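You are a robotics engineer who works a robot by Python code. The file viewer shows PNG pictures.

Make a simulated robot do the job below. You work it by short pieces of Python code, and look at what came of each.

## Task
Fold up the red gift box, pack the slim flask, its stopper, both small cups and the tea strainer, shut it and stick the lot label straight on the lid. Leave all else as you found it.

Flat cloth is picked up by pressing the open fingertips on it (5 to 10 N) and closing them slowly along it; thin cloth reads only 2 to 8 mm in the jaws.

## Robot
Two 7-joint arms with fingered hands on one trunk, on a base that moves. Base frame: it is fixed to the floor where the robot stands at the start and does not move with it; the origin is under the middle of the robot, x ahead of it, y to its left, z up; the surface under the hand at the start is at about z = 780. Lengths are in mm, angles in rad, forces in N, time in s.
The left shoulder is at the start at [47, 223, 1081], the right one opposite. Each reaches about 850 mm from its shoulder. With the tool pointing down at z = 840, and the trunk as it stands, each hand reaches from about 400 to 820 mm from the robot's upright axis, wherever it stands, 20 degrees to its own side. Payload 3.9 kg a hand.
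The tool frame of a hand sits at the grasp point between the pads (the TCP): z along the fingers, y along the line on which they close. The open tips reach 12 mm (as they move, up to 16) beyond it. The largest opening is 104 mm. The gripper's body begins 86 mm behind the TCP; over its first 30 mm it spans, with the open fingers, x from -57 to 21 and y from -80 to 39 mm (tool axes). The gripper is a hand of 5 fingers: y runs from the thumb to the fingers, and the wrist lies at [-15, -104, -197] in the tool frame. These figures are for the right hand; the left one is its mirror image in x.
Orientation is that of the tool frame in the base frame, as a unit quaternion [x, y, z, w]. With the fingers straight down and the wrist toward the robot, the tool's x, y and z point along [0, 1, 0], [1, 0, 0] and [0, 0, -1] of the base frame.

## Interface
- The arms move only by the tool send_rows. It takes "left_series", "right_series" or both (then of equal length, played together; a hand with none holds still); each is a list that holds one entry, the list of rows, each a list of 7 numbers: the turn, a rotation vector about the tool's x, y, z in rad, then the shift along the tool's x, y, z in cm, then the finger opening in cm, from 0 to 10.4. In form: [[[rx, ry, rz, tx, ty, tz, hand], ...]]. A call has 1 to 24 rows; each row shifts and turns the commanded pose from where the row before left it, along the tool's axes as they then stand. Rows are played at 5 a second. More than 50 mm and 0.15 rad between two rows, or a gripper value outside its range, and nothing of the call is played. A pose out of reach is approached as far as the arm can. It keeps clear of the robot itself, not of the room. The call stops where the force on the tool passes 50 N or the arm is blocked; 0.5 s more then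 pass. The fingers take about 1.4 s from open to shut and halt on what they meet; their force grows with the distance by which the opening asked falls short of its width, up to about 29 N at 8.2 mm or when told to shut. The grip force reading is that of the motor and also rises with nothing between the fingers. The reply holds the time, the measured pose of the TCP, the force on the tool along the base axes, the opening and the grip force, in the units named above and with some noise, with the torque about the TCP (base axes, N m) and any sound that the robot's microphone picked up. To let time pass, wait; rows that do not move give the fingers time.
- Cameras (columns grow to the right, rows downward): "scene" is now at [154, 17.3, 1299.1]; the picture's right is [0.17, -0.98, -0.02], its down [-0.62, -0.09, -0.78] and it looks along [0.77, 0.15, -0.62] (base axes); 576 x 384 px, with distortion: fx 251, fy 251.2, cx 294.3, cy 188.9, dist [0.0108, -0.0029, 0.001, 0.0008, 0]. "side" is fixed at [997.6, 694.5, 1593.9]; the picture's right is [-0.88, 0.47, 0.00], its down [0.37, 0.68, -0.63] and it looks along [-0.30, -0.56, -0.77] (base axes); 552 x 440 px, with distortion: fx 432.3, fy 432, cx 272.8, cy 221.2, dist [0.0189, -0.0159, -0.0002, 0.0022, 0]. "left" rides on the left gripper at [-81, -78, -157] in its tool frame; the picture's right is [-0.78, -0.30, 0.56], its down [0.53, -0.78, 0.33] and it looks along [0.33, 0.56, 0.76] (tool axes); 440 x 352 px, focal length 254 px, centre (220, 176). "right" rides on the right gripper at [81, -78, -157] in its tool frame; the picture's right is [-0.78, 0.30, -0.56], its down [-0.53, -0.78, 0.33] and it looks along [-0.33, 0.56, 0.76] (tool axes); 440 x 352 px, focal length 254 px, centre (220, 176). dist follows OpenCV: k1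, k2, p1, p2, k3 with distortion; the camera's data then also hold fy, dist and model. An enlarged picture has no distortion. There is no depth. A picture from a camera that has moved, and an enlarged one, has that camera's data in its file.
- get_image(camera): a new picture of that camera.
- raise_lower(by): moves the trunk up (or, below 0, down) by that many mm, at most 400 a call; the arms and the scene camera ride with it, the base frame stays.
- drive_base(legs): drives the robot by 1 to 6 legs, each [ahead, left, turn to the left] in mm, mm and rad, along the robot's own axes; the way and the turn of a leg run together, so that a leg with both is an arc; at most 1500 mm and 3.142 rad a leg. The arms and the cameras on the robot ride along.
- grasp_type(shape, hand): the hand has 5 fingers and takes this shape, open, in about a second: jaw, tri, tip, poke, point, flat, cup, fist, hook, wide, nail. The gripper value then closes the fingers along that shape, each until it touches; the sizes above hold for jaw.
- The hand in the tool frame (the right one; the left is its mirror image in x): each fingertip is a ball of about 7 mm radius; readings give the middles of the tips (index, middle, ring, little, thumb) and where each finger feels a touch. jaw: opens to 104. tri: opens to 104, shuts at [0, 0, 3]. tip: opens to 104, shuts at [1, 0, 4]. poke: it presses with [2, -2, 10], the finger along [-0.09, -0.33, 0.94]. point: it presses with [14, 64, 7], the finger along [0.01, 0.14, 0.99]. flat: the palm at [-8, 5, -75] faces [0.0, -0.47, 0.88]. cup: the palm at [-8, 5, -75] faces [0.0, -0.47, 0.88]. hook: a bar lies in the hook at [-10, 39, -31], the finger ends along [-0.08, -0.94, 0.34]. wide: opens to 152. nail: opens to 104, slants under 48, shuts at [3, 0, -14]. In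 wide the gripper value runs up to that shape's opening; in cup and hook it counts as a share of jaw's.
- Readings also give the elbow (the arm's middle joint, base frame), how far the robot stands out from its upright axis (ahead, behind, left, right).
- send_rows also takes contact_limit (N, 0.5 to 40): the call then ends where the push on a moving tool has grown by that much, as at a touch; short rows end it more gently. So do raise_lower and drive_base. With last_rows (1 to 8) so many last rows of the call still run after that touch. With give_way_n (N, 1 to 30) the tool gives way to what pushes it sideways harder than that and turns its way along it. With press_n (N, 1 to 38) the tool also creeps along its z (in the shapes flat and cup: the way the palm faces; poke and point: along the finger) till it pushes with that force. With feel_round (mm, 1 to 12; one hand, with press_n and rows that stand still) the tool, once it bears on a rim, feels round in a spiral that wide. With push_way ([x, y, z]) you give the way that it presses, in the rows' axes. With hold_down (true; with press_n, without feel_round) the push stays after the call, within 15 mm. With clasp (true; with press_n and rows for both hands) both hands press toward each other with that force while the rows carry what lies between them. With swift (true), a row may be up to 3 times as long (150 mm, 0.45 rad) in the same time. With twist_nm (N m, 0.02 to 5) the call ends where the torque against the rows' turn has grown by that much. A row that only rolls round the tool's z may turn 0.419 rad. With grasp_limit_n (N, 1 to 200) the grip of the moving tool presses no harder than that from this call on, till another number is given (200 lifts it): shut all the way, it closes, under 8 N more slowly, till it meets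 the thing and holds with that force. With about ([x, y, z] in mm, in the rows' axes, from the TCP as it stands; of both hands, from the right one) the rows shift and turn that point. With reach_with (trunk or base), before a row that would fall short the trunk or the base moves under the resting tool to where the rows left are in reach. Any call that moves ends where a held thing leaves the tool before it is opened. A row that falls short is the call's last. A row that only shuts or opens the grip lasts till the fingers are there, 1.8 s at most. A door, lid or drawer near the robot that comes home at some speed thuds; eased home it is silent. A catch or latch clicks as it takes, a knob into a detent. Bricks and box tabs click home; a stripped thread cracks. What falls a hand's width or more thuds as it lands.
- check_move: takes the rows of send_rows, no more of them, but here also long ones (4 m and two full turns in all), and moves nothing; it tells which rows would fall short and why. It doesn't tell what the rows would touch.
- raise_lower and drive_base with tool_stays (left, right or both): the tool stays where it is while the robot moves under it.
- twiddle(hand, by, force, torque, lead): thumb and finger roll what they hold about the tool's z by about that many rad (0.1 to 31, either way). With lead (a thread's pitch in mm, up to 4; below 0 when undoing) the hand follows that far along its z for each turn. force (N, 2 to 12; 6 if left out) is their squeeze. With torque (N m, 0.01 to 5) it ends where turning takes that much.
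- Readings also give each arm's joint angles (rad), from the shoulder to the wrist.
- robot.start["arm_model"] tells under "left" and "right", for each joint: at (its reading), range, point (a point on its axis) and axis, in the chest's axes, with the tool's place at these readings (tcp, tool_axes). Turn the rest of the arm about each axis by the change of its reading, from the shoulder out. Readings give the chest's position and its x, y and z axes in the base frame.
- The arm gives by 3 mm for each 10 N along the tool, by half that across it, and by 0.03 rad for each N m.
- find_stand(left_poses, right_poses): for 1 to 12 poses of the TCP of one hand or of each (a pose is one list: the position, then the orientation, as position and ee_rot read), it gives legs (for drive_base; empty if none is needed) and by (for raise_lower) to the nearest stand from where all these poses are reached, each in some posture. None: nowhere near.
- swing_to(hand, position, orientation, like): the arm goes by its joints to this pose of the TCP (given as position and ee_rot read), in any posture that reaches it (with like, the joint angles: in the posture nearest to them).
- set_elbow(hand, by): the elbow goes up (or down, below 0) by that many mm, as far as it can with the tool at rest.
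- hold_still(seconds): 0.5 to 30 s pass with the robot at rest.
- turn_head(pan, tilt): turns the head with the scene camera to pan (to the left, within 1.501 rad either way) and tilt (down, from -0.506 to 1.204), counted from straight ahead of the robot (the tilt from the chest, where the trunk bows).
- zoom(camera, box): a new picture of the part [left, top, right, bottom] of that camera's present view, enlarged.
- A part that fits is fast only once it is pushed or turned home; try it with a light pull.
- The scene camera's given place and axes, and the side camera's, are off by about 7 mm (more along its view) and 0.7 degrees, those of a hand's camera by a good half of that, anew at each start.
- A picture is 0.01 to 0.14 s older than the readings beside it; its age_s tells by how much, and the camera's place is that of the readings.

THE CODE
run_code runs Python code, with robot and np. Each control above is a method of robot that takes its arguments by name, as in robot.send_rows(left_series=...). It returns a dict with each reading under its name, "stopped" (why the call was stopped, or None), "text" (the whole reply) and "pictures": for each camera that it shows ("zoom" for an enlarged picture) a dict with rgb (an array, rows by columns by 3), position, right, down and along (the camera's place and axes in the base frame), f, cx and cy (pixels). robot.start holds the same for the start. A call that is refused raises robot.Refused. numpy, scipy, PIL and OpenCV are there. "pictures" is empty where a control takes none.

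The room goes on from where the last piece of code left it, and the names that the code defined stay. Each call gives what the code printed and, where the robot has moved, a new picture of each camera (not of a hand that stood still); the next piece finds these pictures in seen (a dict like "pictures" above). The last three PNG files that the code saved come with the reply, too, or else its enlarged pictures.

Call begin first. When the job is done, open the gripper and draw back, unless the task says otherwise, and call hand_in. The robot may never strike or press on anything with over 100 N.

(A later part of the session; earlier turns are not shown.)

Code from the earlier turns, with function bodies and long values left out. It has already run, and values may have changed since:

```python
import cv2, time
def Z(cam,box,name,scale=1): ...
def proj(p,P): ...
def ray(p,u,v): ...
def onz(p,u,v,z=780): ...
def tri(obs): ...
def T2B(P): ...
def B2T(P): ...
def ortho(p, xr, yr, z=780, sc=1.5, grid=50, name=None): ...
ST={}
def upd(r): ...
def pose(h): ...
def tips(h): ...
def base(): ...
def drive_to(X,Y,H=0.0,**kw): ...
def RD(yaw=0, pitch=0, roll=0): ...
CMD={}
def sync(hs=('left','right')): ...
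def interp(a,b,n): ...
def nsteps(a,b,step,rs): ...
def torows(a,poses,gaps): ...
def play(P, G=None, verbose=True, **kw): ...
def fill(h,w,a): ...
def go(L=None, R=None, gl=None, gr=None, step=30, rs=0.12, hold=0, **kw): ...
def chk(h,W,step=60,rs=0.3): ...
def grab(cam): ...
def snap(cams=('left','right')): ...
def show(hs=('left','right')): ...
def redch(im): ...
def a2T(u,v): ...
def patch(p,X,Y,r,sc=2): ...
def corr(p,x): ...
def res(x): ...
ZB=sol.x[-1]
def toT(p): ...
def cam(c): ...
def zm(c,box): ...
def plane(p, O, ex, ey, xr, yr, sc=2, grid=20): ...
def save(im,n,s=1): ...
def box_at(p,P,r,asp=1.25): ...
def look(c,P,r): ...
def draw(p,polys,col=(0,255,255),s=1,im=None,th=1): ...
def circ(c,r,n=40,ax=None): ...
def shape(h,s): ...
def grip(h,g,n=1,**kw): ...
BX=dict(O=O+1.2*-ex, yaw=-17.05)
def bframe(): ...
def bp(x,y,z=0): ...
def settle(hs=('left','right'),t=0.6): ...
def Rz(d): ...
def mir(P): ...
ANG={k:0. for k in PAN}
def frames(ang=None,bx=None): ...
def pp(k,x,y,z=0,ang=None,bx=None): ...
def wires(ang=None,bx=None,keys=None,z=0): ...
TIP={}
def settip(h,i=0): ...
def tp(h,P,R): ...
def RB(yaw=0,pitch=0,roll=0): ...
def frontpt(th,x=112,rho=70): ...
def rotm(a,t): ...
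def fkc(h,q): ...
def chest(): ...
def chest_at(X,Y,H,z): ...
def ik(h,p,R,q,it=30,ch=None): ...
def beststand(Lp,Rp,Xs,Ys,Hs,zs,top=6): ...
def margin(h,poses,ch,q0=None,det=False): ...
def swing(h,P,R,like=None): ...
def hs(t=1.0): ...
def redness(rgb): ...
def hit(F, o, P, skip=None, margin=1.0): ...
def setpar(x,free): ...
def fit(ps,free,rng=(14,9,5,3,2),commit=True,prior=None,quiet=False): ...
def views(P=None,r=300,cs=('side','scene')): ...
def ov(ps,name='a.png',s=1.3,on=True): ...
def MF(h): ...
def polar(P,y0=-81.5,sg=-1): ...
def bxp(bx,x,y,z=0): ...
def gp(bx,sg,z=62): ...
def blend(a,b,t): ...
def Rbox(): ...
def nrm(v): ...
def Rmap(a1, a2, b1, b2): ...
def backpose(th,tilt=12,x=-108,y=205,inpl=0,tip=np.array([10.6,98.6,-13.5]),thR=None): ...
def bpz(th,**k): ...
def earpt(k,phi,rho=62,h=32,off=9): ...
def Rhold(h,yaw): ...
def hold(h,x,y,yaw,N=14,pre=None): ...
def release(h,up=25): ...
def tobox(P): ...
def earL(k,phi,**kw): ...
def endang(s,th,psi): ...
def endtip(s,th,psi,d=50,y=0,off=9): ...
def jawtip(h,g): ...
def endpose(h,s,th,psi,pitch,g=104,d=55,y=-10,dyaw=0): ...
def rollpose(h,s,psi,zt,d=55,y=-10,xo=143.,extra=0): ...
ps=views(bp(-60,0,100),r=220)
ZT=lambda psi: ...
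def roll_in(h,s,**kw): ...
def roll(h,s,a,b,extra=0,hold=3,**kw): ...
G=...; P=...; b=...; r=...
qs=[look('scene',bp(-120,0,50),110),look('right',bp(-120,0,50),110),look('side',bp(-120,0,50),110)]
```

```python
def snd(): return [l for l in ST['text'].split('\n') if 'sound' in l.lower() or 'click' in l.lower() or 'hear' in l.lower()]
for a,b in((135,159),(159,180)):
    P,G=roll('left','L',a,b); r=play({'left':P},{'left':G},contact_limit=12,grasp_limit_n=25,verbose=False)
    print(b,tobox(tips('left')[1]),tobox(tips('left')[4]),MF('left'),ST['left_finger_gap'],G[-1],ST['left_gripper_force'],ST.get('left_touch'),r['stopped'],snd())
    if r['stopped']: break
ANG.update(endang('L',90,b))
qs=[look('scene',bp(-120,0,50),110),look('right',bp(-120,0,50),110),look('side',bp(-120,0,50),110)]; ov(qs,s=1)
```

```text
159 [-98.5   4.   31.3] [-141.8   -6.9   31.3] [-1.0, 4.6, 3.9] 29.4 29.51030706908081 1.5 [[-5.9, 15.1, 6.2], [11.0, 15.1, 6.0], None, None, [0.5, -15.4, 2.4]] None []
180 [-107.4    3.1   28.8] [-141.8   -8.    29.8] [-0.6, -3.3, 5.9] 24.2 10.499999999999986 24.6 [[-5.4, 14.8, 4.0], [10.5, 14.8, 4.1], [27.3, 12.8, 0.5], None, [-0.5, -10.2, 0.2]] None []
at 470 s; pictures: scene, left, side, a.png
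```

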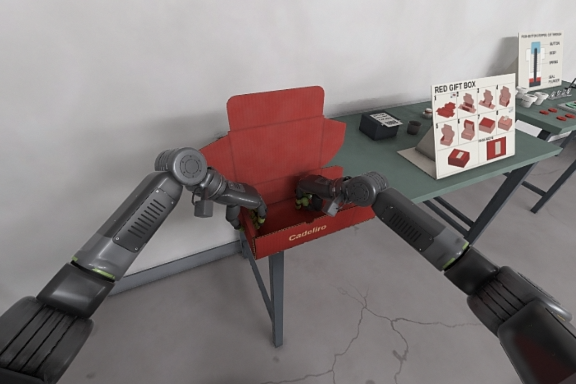

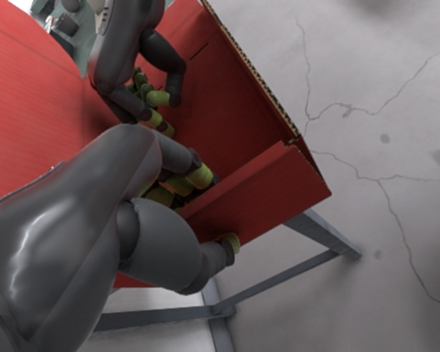

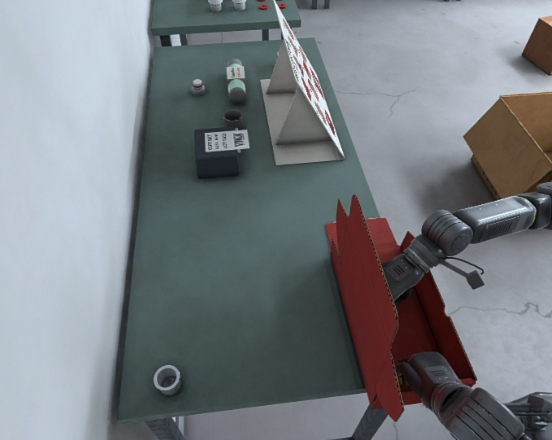

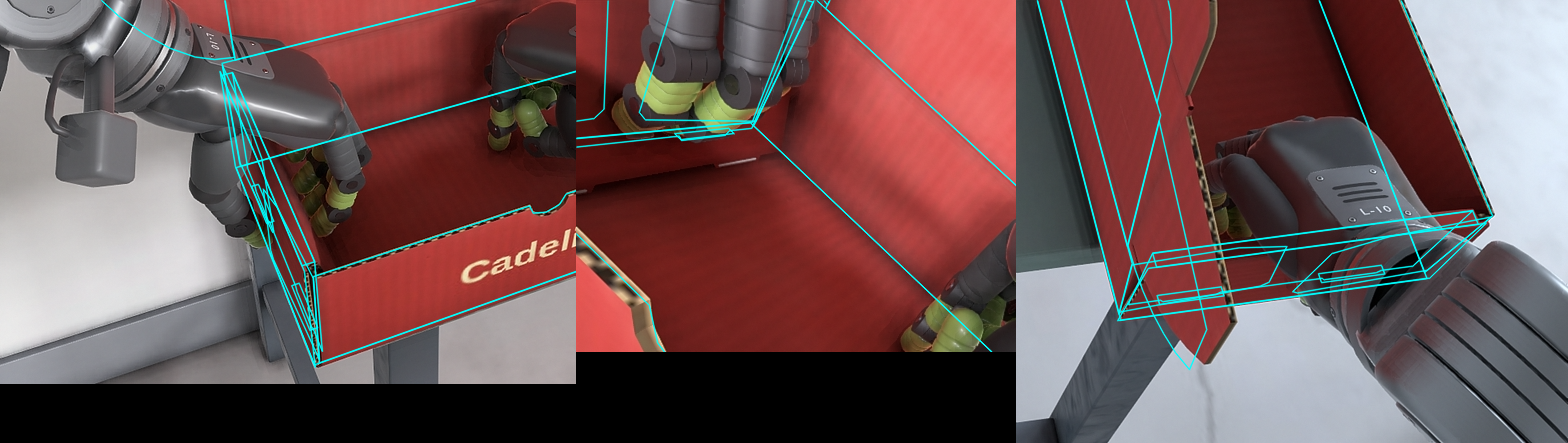

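```python
qs=[look('right',bp(-112,40,8),35),look('scene',bp(-125,-60,50),55),look('left',bp(-125,-60,50),55)]; ov(qs,'a.png',s=1,on=False)
qs=[look('right',bp(-112,0,30),75),look('side',bp(-130,-70,50),45),look('side',bp(-130,70,50),45)]; ov(qs,'b.png',s=1,on=False)
show(); print(ST['left_ft_torque'])
```

```text
L p [378.2 792.4 816.2] y [-0.0, -1.0, 0.01] z [-0.0, -0.01, -1.0] F [ 0.5 -3.   5.3] gap 24.2 gf 24.6 elb [ 193. 1110.  929.] q [1.22, 0.12, -0.8, 1.13, 1.21, -1.39, -0.68]
R p [417.4 632.5 789.3] y [0.88, 0.34, 0.34] z [0.28, 0.21, -0.94] F [-1.   0.3 10.6] gap 0.0 gf 0.0 elb [-20. 473. 903.] q [0.96, 0.68, -0.76, 1.43, 1.19, -0.75, -0.15]
  >> None ['left_mean force: [-1.74, -2.86, 5.89]', 'left_touch: [[-5.4, 14.8, 4.0], [10.5, 14.8, 4.1], [27.3, 12.8, 0.5], -, [-0.5, -10.2, 0.2]]', 'right_mean force: [-0.91, 0.96, 10.34]', 'right_still pressing with: 10', 'right_touch: [[0.8, 5.5, 9.9], -, -, -, -]']
[-0.17, 0.04, -0.11]
at 470 s; pictures: a.png, b.png
```

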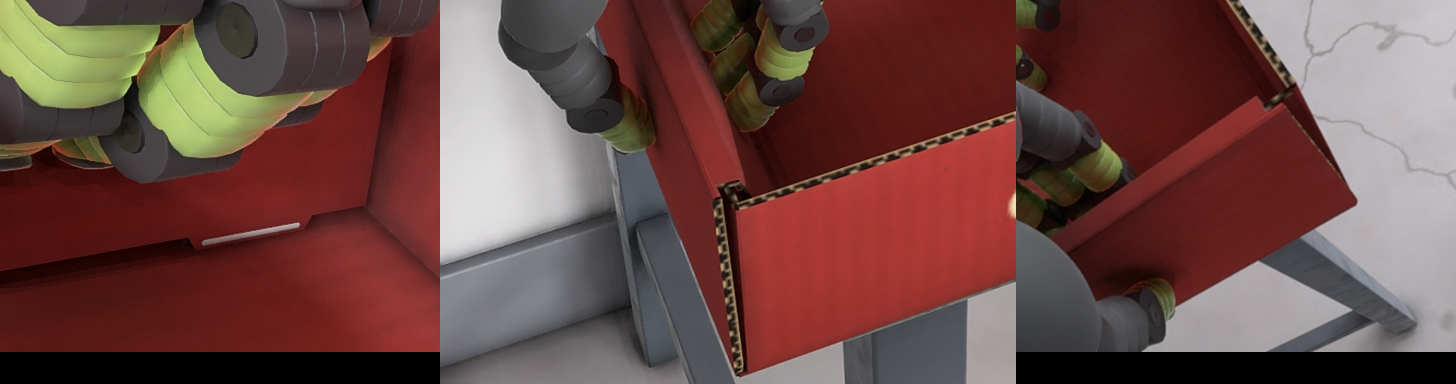

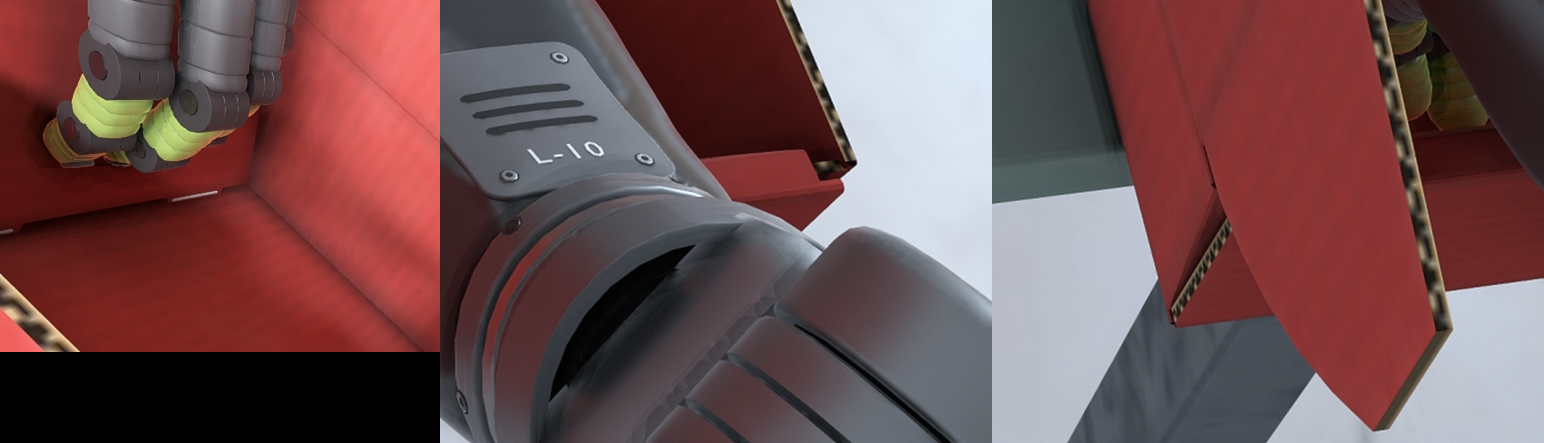

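```python
ANG.update(endL=88,stripL=90,inL=78)
P=bp(-132,-79,80)
qs=[look('scene',P,14),look('left',P,16),look('side',P,16)]
ims=[np.hstack([cv2.resize(q['rgb'],(500,380)) for q in qs]),np.hstack([cv2.resize(draw(q,wires(keys=['endL','stripL','inL'],z=-3)),(500,380)) for q in qs])]
save(np.vstack(ims),'a.png')
for u,v in [(191,248),(306,223)]: pass
q=look('right',bp(-112,40,8),35); 
def onplane(p,u,v,z): d=ray(p,u,v); return p['position']+d*(z-p['position'][2])/d[2]
print(tobox(onplane(q,195,249,ZB)),tobox(onplane(q,306,228,ZB)))
```

```text
[-102.8   28.8    0. ] [-102.5   57.8    0. ]
at 470 s; pictures: a.png
```

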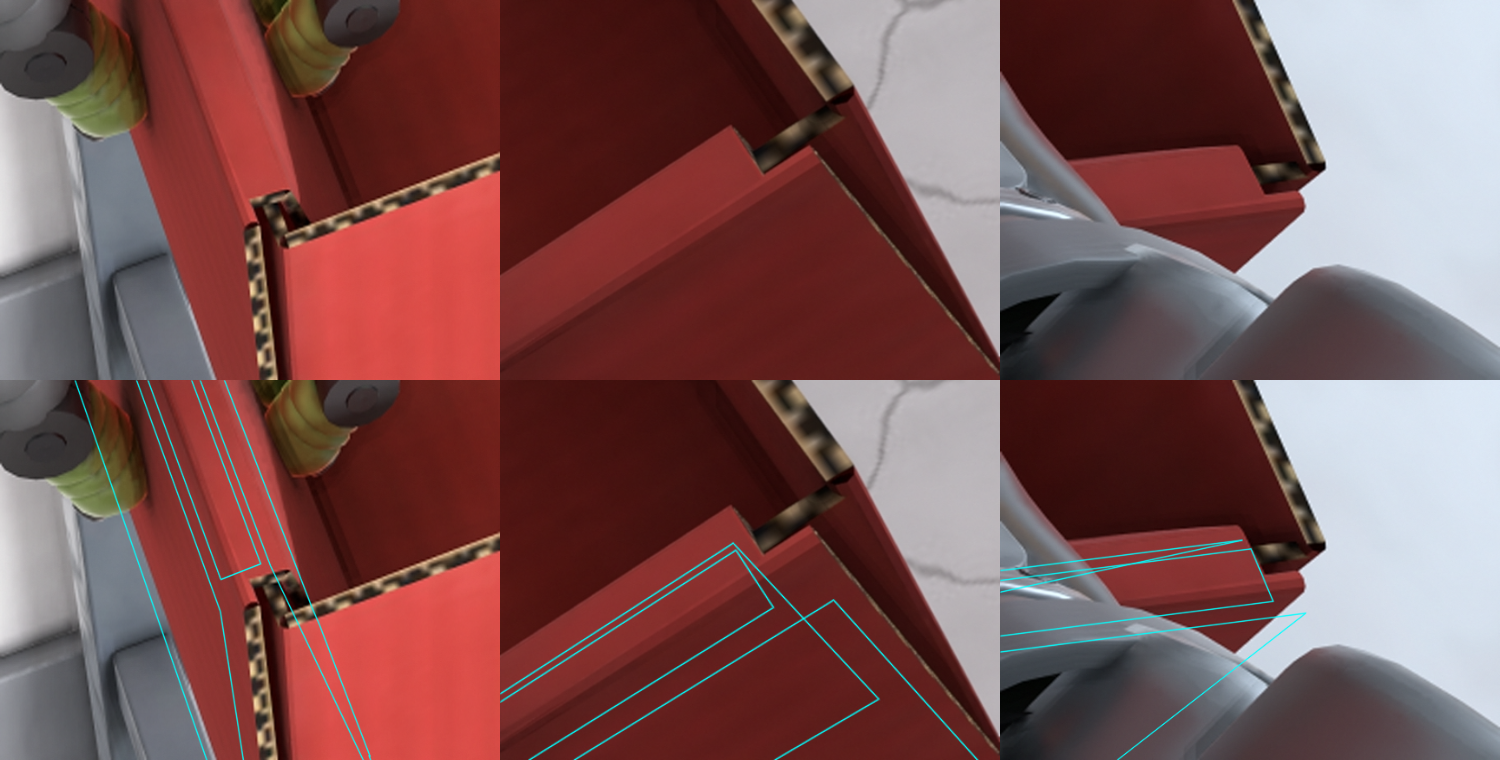

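```python
def stat(h): print(tobox(tips(h)[1]),tobox(tips(h)[4]),MF(h),'gap',ST[h+'_finger_gap'],'gf',ST[h+'_gripper_force'],ST['stopped'],snd())
c0=CMD['left'][0].copy()
go(L=(c0+[0,-2,3.5],None),step=2,hold=4,gl=0,grasp_limit_n=200,verbose=False); stat('left')
for pt in (5,10,15):
    R=RB(-90,pt); ctr=c0+[0,-1,3.5]+RB(-90,0)@[0,0,3.5]
    go(L=(ctr-R@[0,0,3.5],R),rs=0.03,hold=4,gl=0,verbose=False); stat('left')
    if ST['left_finger_gap']<12: break
qs=[look('right',bp(-112,40,8),35),look('scene',bp(-125,-60,50),55),look('left',bp(-125,-60,50),55)]; ov(qs,'a.png',s=1,on=False)
```

```text
[-109.8    3.2   29.1] [-139.8   -8.4   31. ] [1.0, 0.7, 1.8] gap 19.3 gf 28.9 None []
[-115.6    3.2   29. ] [-141.    -7.2   30.7] [1.6, 2.8, 3.2] gap 17.8 gf 28.3 None []
[-120.2    2.9   29.5] [-139.5   -8.7   28.4] [-0.6, 5.0, 2.3] gap 12.7 gf 28.6 None []
[-120.4    2.7   30.9] [-140.1   -9.3   27.4] [0.3, 4.6, 2.8] gap 10.4 gf 28.8 None []
at 476 s; pictures: scene, left, side, a.png
```

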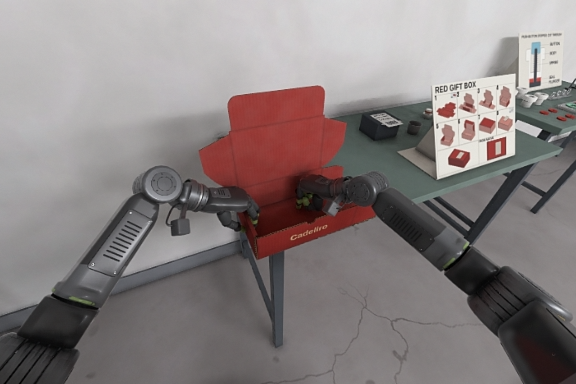

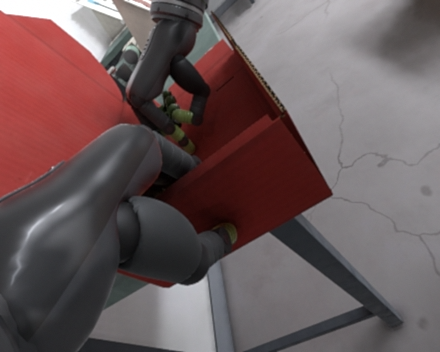

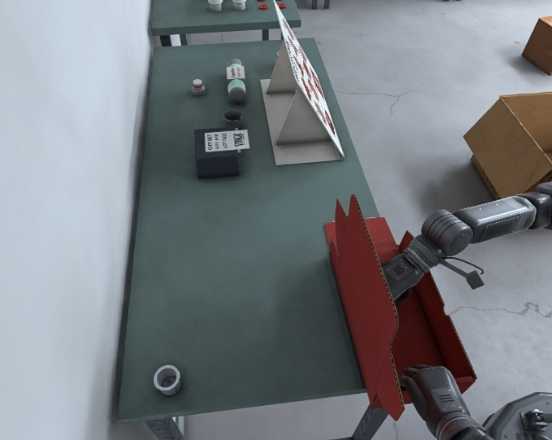

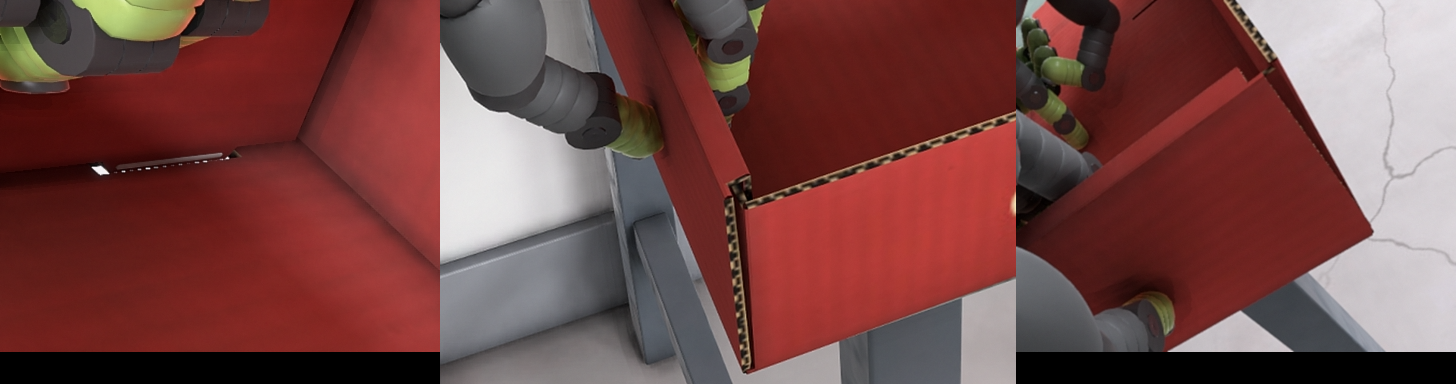

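```python
KNOWN=set(robot.start.keys())|{'left_mean force','right_mean force','left_touch','right_touch','left_still pressing with','right_still pressing with'}
def snd(): return [l for l in ST['text'].split('\n') if l.split(':')[0] not in KNOWN and 'joints allow' not in l and not l.startswith('stopped in row')]
print(snd(),[k for k in ST if k not in KNOWN])
for pt in (10,5,0,-5):
    R=RB(-90,pt); ctr=c0+[0,1,2.5]+RB(-90,0)@[0,0,3.5]
    go(L=(ctr-R@[0,0,3.5],R),rs=0.03,hold=4,gl=0,verbose=False); stat('left')
qs=[look('right',bp(-122,40,3),25),look('scene',bp(-132,-79,80),20),look('left',bp(-132,-79,80),20)]; ov(qs,'a.png',s=1,on=False)
```

```text
[] ["left joints allow a turn about the tool's z of", "right joints allow a turn about the tool's z of", 'right hand out of reach, approached as far as the arm can', 'stopped in row 5 (right hand)', 'stopped in row 5 (left hand)', 'stopped in row 4 (left hand)', 'stopped in row 4 (right hand)', 'stopped in row 3 (right hand)', 'stopped in row 3 (left hand)']
[-118.1    2.7   30.1] [-137.1   -8.6   28.2] [1.9, 0.4, 4.0] gap 10.5 gf 28.8 None []
[-119.5    2.7   29.9] [-136.8   -8.6   28.8] [2.4, -0.1, 3.1] gap 11.0 gf 28.6 None []
[-120.9    3.2   28. ] [-139.4   -9.    29.4] [2.1, -0.9, 5.7] gap 10.7 gf 29.0 None []
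[-120.     4.6   28.6] [-139.2   -8.2   31.1] [-0.0, 0.1, 4.2] gap 7.2 gf 29.3 None []
at 482 s; pictures: scene, left, side, a.png
```

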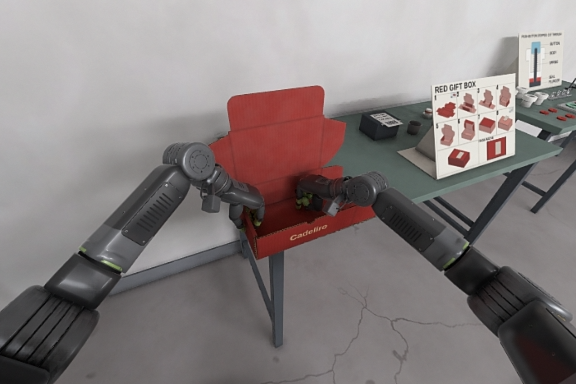

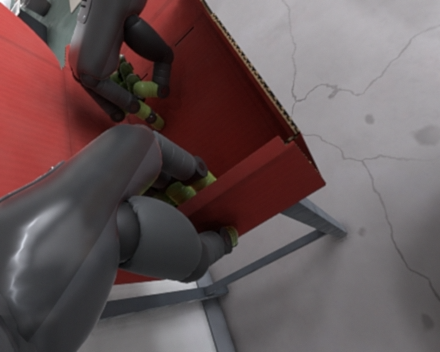

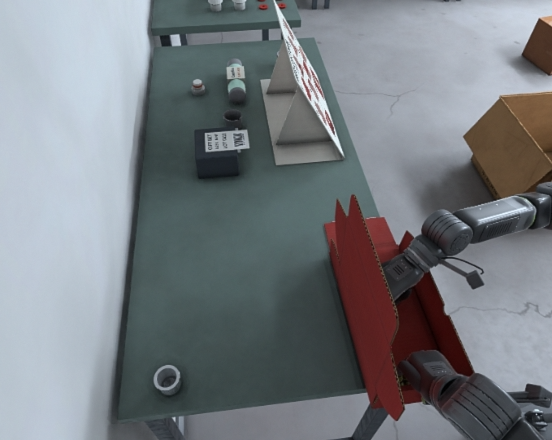

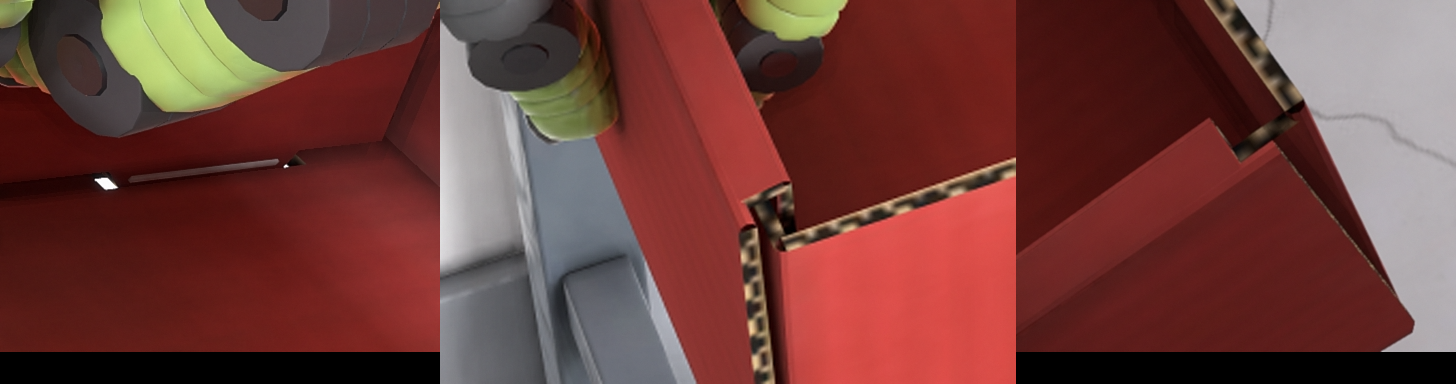

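```python
for pt in (-10,-15):
    R=RB(-90,pt); ctr=c0+[0,1,3]+RB(-90,0)@[0,0,3.5]
    go(L=(ctr-R@[0,0,3.5],R),rs=0.03,hold=4,gl=0,verbose=False); stat('left')
qs=[look('right',bp(-122,40,3),25),look('scene',bp(-132,-79,80),20),look('left',bp(-132,-79,80),20)]; ov(qs,'a.png',s=1,on=False)
qs=[look('right',bp(-125,28,1),10),look('right',bp(-125,62,1),10),look('right',bp(-125,-28,1),14)]; ov(qs,'b.png',s=1,on=False)
```

```text
[-120.     3.7   26.5] [-137.7   -7.6   30.7] [0.3, -0.7, 3.9] gap 6.8 gf 29.2 None []
[-120.3    1.9   26. ] [-138.6   -9.3   32.4] [-1.6, 0.1, 4.1] gap 6.9 gf 29.5 None ['heard: click, click']
at 485 s; pictures: scene, left, side, a.png, b.png
```

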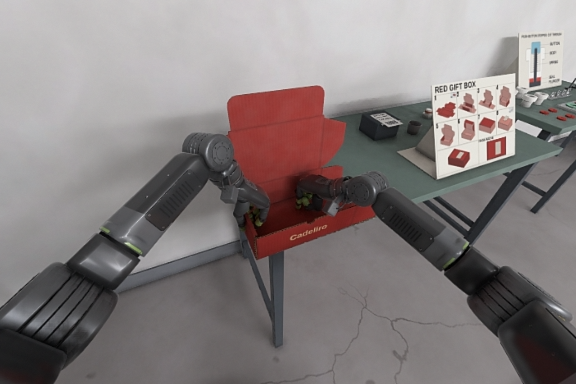

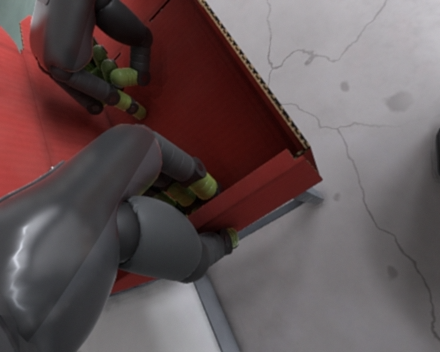

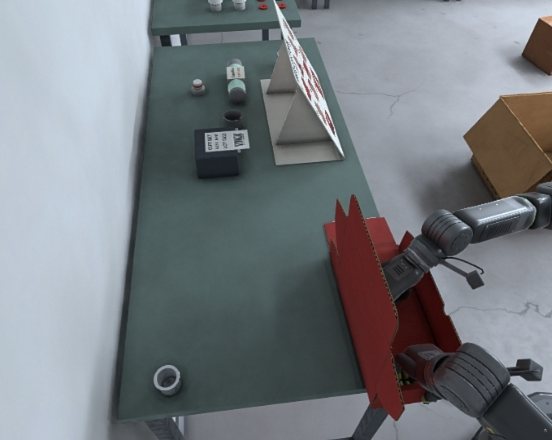

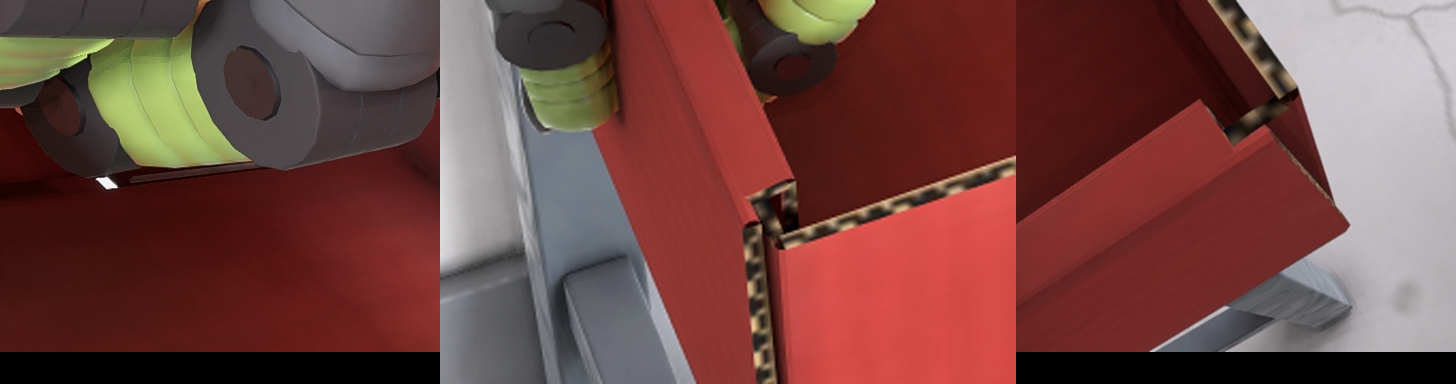

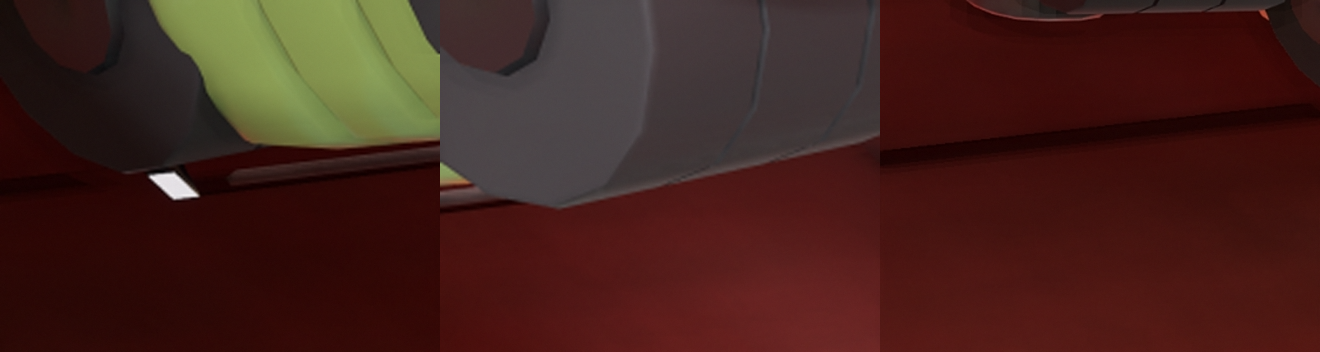

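```python
grip('left',30,5,verbose=False); stat('left')
go(L=(c0+[0,3,8],RB(-90,0)),hold=1,verbose=False); go(L=(c0+[0,3,85],None),step=15,verbose=False); go(L=(c0+[-20,110,130],RB(-80,10)),hold=2); print(snd())
ANG.update(endL=90,stripL=90,inL=90,efL=90,ebL=90,back=88,front=88)
ps=views(bp(0,0,110),r=260); fit(ps,['X','Y','yaw','back','lid','front','endL'],rng=(8,4,3)); ov(ps,'a.png')
qs=[look('right',bp(-122,20,10),55),look('side',bp(-132,0,50),90),look('left',bp(-132,0,50),90)]; ov(qs,'b.png',s=1,on=False)
```

```text
[-106.9    3.2   21.2] [-150.5   -7.9   33.2] [-0.2, -0.3, 0.1] gap 29.9 gf 0.0 None ['heard: click, click, click, click']
L p [356.6 904.1 939.7] y [0.17, -0.97, 0.17] z [0.03, -0.17, -0.99] F [-0.5 -0.1  0.1] gap 29.8 gf 0.1 elb [ 186. 1214.  928.] q [1.16, 0.42, -0.53, 1.63, 1.32, -1.54, -0.38]
  >> None ['left_mean force: [-0.31, 0.62, 0.01]', 'right_mean force: [-0.72, -1.03, 10.3]', 'right_still pressing with: 10', 'right_touch: [[0.6, 5.9, 9.7], -, -, -, -]']
[]
fit n 589 med 0.5 O [387.1 664.  784.9] yaw 0.7 tilt [0 0] {'back': (87.3, 36), 'lid': (-0.4, 1), 'front': (85.5, 59), 'endL': (90.3, 55)}
at 492 s; pictures: scene, left, side, a.png, b.png
```

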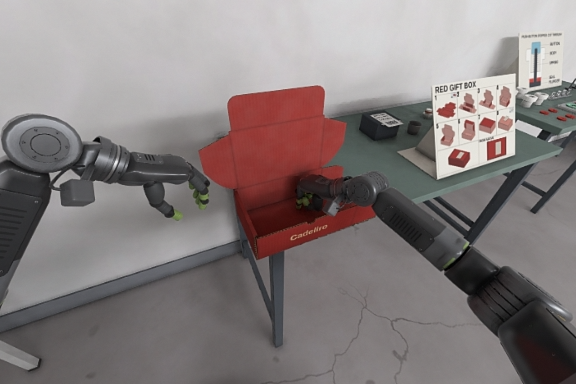

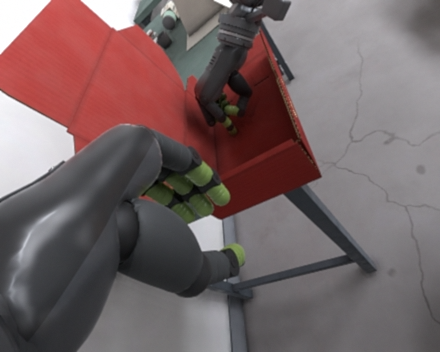

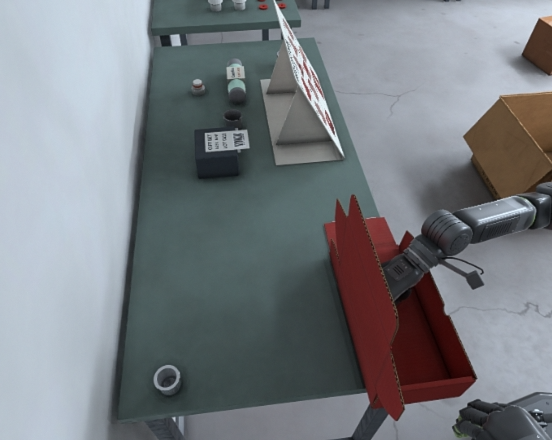

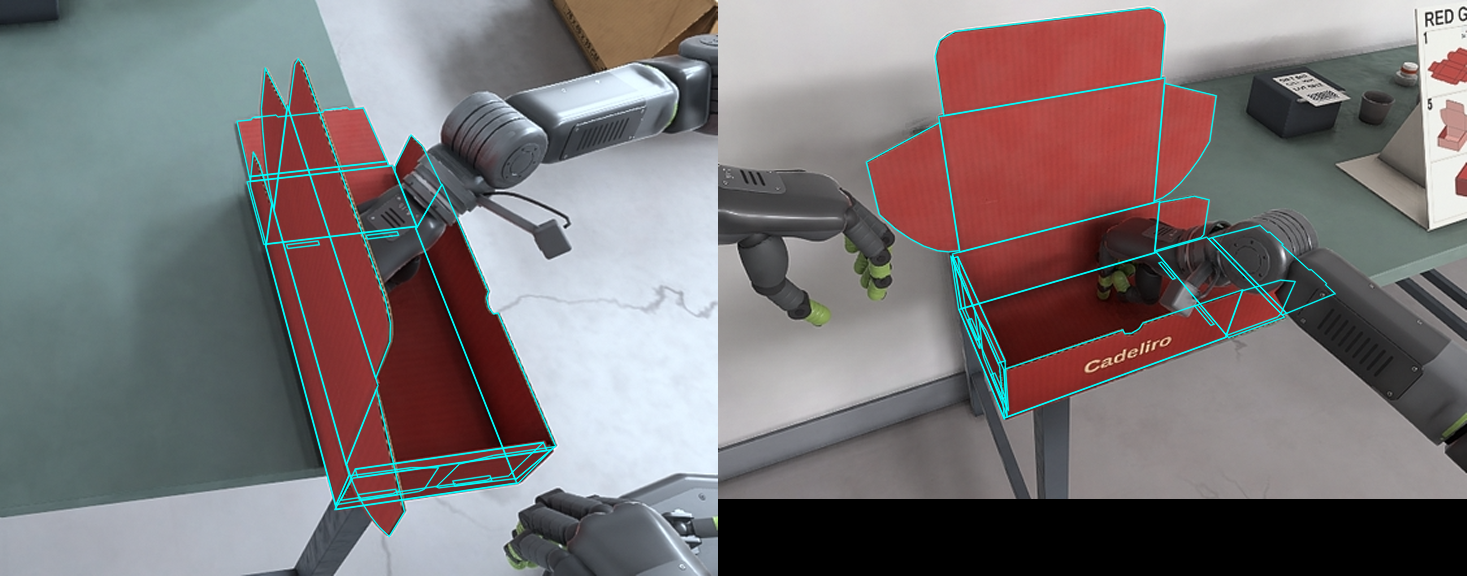

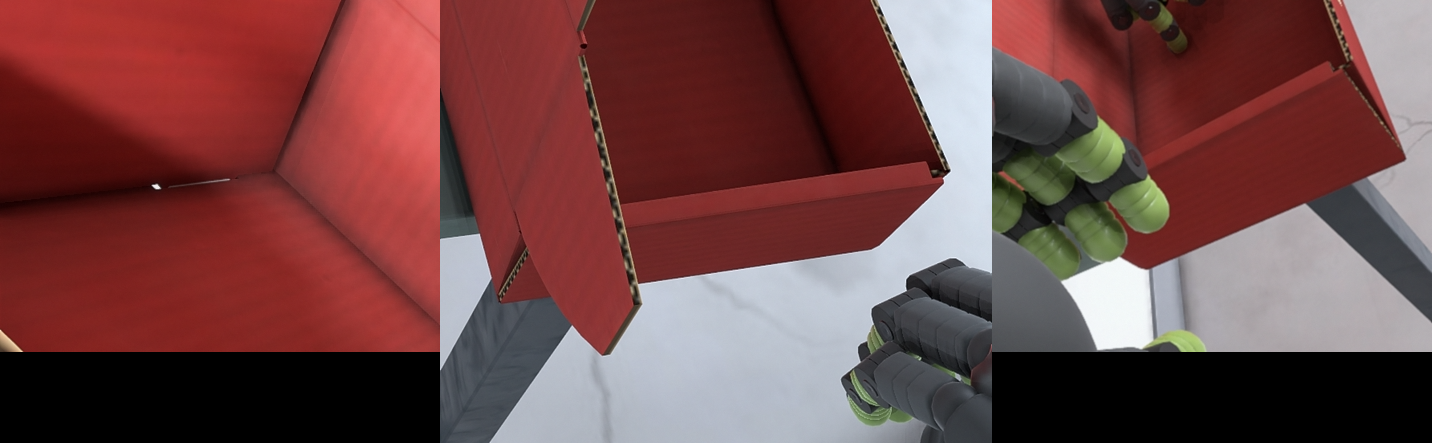

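```python
release('right'); go(R=[tp('right',bp(30,34,100),Rhold('right',20)),(bp(110,-90,160),RB(0,0,10))],L=(bp(-200,-100,170),RB(-40,0,0)),hold=1)
def gp(bx,sg,z=66): return (bxp(bx,110 if sg>0 else -75,-86.5,z),RD(bx['yaw'],0,20 if sg>0 else -10))
B3=dict(O=np.array([420,600,ZB]),yaw=-25)
o=beststand([gp(b,-1) for b in (BX,B3)],[gp(b,1) for b in (BX,B3)],[-260,-210,-160],[600,670,740],[0,-12,-24],[1076])
```

```text
L p [284.8 860.1 948.1] y [0.77, -0.64, 0.0] z [0.0, 0.0, -1.0] F [ 1.   0.2 -0.4] gap 29.8 gf 0.1 elb [ 205. 1170.  953.] q [1.28, 0.3, -0.8, 1.98, 0.85, -1.82, 0.67]
R p [298.  551.1 944.4] y [1.0, 0.02, 0.0] z [-0.0, 0.18, -0.98] F [ 0.4 -0.3  0.2] gap 0.0 gf 0.0 elb [-56. 410. 991.] q [1.21, 0.98, -0.65, 1.77, 1.25, -1.43, 0.45]
[0.6, 0.6, 0.6, -260.0, 740.0, -12.0, 1076.0]
[0.55, 0.6, 0.55, -260.0, 670.0, 0.0, 1076.0]
[0.53, 0.6, 0.53, -260.0, 740.0, 0.0, 1076.0]
[0.5, 0.6, 0.5, -260.0, 600.0, 0.0, 1076.0]
[0.5, 0.5, 0.6, -260.0, 670.0, -12.0, 1076.0]
[0.46, 0.46, 0.58, -260.0, 600.0, -12.0, 1076.0]
at 499 s; pictures: scene, right, left, side
```

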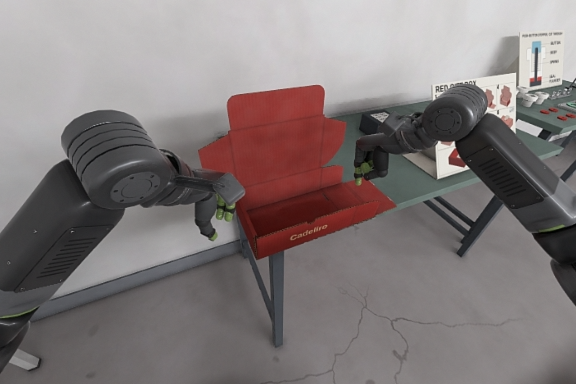

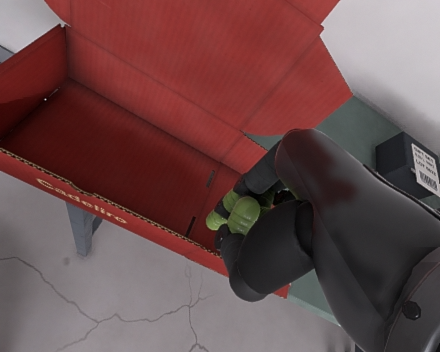

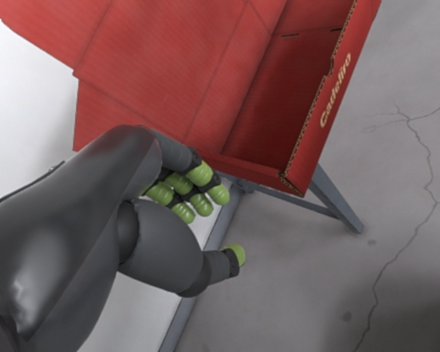

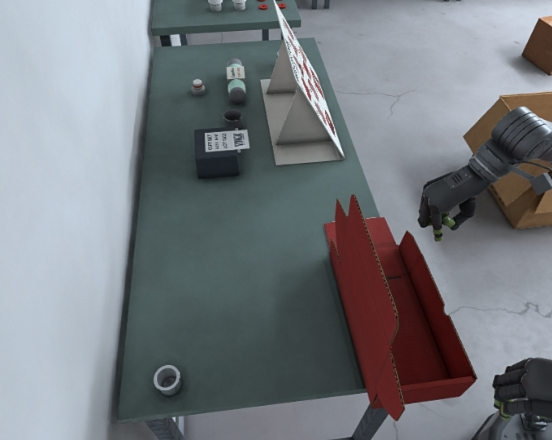

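```python
drive_to(-255,700,np.radians(-10)); upd(robot.turn_head(pan=0.0,tilt=0.55))
shape('left','tip');shape('right','tip'); settle()
ps=views(bp(0,0,110),r=260); fit(ps,['X','Y','yaw','back','lid','front'],rng=(6,3))
go(L=gp(BX,-1,135),R=gp(BX,1,135),gl=40,gr=40,hold=3,verbose=False)
r=chk('left',[gp(b,-1) for b in (BX,B3)]);r2=chk('right',[gp(b,1) for b in (BX,B3)])
go(L=gp(BX,-1),R=gp(BX,1),contact_limit=3,step=15,hold=2)
```

```text
base [-254.6  706.2   -0.2] None
fit n 603 med 0.51 O [387.  664.6 784.9] yaw 0.67 tilt [0 0] {'back': (87.1, 35), 'lid': (-0.2, 1), 'front': (85.4, 73)}
left every row is in reach
left fingertips at the last pose, as now bent (base frame): [[622.0, 500.0, 847.0], [613.0, 535.0, 896.0], [624.0, 549.0, 902.0], [632.0, 558.0, 905.0], [584.0, 540.0, 848.0]]
right every row is in reach
right fingertips at the last pose, as now bent (base frame): [[490.0, 374.0, 847.0], [449.0, 379.0, 891.0], [435.0, 369.0, 894.0], [425.0, 361.0, 896.0], [451.0, 414.0, 848.0]]
L p [301.6 737.5 849.8] y [1.0, 0.01, 0.0] z [0.0, -0.17, -0.98] F [ 0.3 -0.6  0.3] gap 40.6 gf 0.1 elb [  86. 1033.  902.] q [1.03, 0.55, -0.78, 1.96, 0.56, -1.68, 1.12]
R p [303.1 553.2 850.7] y [1.0, 0.02, 0.0] z [-0.0, 0.34, -0.94] F [ 0.4 -0.3 -0.5] gap 40.5 gf 0.0 elb [-21. 291. 923.] q [1.14, 0.5, -0.89, 1.71, 0.87, -1.28, 0.84]
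  >> None ['left_mean force: [-0.17, 0.27, -0.23]', 'right_mean force: [-0.31, 0.06, -0.38]']
at 513 s; pictures: scene, right, left, side, 562_zoom.png, 564_zoom.png
```

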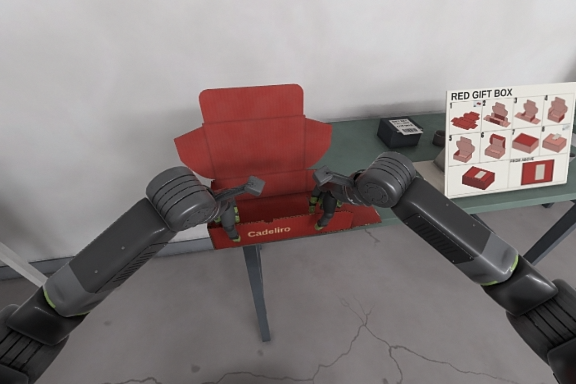

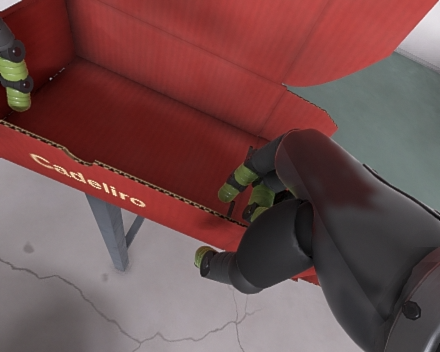

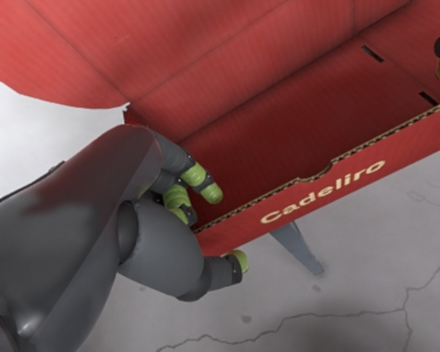

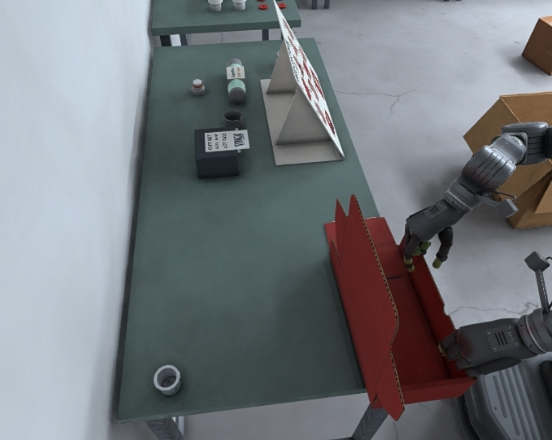

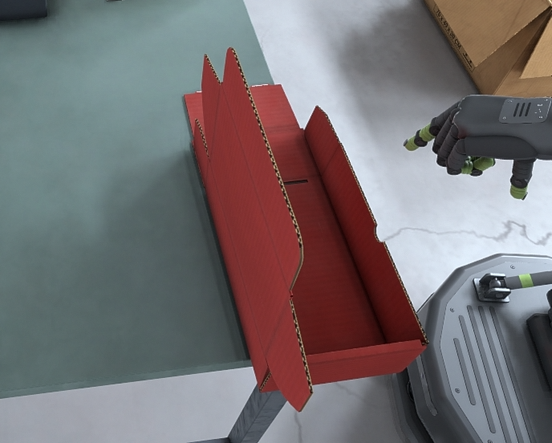

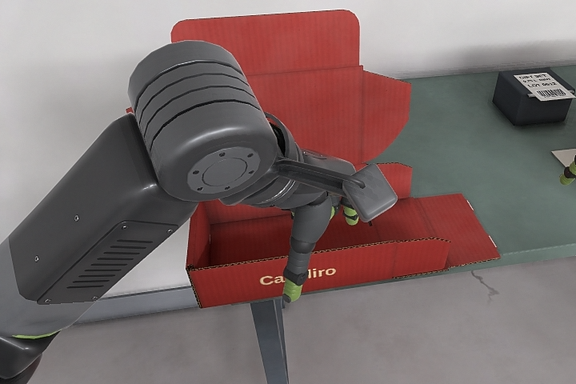

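```python
play({'left':[CMD['left']]*8,'right':[CMD['right']]*8},{'left':0,'right':0},grasp_limit_n=12,verbose=False)
B0=dict(O=BX['O'].copy(),yaw=BX['yaw'])
seq=[blend(B0,B3,t) for t in (0,.25,.5,.75,1)]
r=go(L=[gp(b,-1,67) for b in seq],R=[gp(b,1,67) for b in seq],step=8,hold=3,contact_limit=8)
if not r['stopped']:
    go(L=gp(B3,-1,66),R=gp(B3,1,66),verbose=False)
    play({'left':[CMD['left']]*4,'right':[CMD['right']]*4},{'left':35,'right':35},verbose=False)
    go(L=[gp(B3,-1,135),(bxp(B3,-130,-120,150),None)],R=[gp(B3,1,135),(bxp(B3,200,-140,150),None)],step=20,hold=1)
    BX.update(O=B3['O'].copy(),yaw=-25.)
    ps=views(bp(30,0,110),r=260); fit(ps,['X','Y','yaw','back','lid','front'],rng=(12,6,3)); ov(ps)
```

```text
L p [374.7 704.  851. ] y [0.91, -0.42, 0.0] z [-0.07, -0.16, -0.99] F [-1.  -2.9  2.5] gap 0.0 gf 12.0 elb [ 113. 1006.  928.] q [1.16, 0.48, -0.79, 1.54, 0.86, -1.35, 0.52]
R p [295.6 537.3 850.4] y [0.91, -0.42, -0.0] z [0.14, 0.31, -0.94] F [ 0.5  1.2 -0.5] gap 0.0 gf 12.0 elb [-22. 301. 912.] q [1.11, 0.47, -0.91, 1.84, 0.55, -1.53, 1.35]
  >> None ['left_mean force: [-0.45, -0.53, 0.65]', 'left_touch: [[-2.3, 0.2, 3.9], -, -, -, [-0.8, -2.7, 2.9]]', 'right_mean force: [0.1, 0.5, -0.08]', 'right_touch: [[3.8, 1.1, 4.4], -, -, -, [1.2, -2.1, 1.9]]']
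L p [365.8 767.3 935.6] y [0.91, -0.42, -0.0] z [-0.07, -0.16, -0.99] F [ 0.2 -0.   0. ] gap 35.1 gf 0.0 elb [ 119. 1041.  963.] q [1.25, 0.6, -0.67, 1.62, 1.01, -1.52, 0.47]
R p [210.5 477.4 935.2] y [0.91, -0.42, -0.0] z [0.14, 0.31, -0.94] F [0.5 0.4 0. ] gap 33.7 gf 0.0 elb [-59. 240. 945.] q [1.14, 0.69, -0.7, 2.18, 0.81, -1.76, 1.36]
fit n 637 med 0.36 O [419.  601.9 784.9] yaw -24.96 tilt [0 0] {'back': (85.4, 0), 'lid': (1.0, 3), 'front': (86.4, 85)}
at 527 s; pictures: scene, right, left, side, a.png
```

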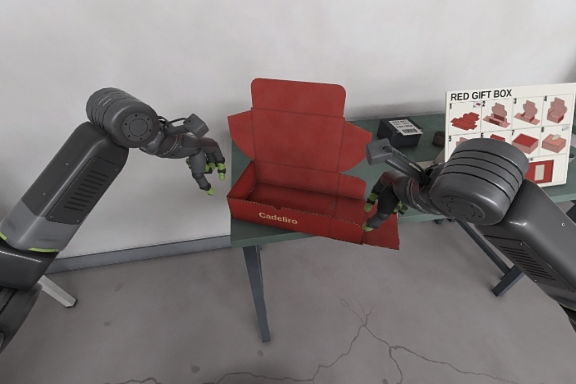

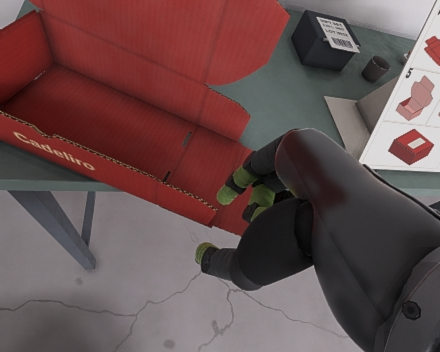

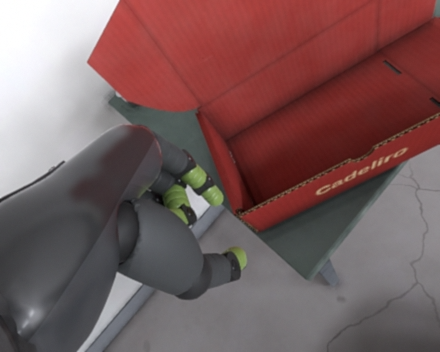

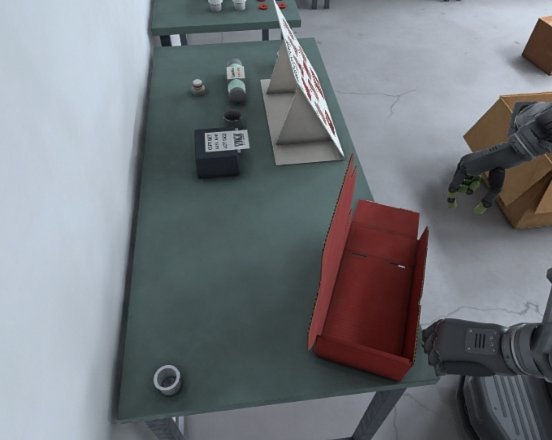

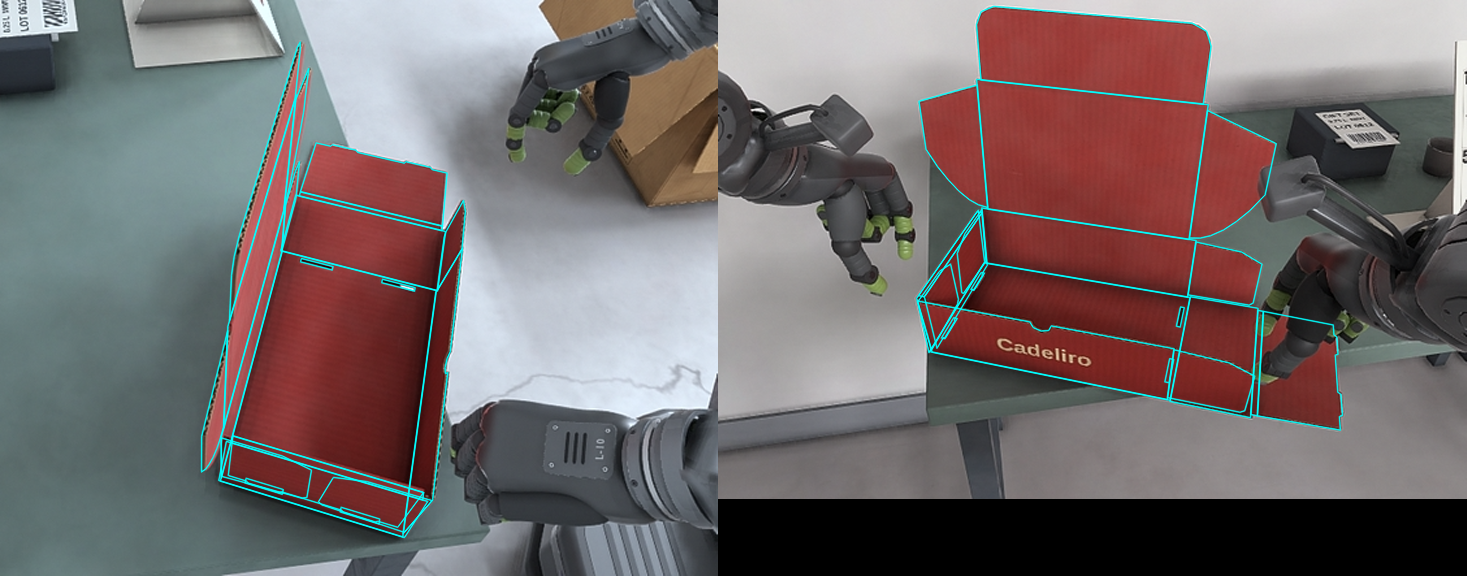

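```python
TIP['right']=np.array([14.1,61.7,0.2]);TIP['left']=np.array([-2.4,0.1,2.2])
def earR(k,phi,**kw):
    yaw=70 if k=='efR' else np.interp(phi,[0,130],[85,65])
    return tp('right',earpt(k,phi,rho=60,h=36,**kw),RB(yaw,20))
Rp=[earR('ebR',p_) for p_ in(-20,124)]+[earR('efR',p_) for p_ in (-20,124)]+[endpose('right','R',*a,y=-30) for a in ((-5,0,45),(45,0,35),(90,0,25),(90,90,20),(90,170,-15,15))]
Lp=[tp('left',bp(-10,34,7),Rhold('left',-10))]
o=beststand(Lp,Rp,[-280,-220,-160],[520,590,660],[-5,-14,-25],[1076])
```

```text
[0.32, 0.6, 0.32, -220.0, 590.0, -5.0, 1076.0]
[0.31, 0.6, 0.31, -160.0, 660.0, -14.0, 1076.0]
[0.3, 0.6, 0.3, -220.0, 520.0, -5.0, 1076.0]
[0.26, 0.6, 0.26, -220.0, 520.0, -14.0, 1076.0]
[0.23, 0.6, 0.23, -160.0, 590.0, -14.0, 1076.0]
[0.23, 0.56, 0.23, -160.0, 590.0, -25.0, 1076.0]
at 527 s; pictures: none, as the robot has not moved
```

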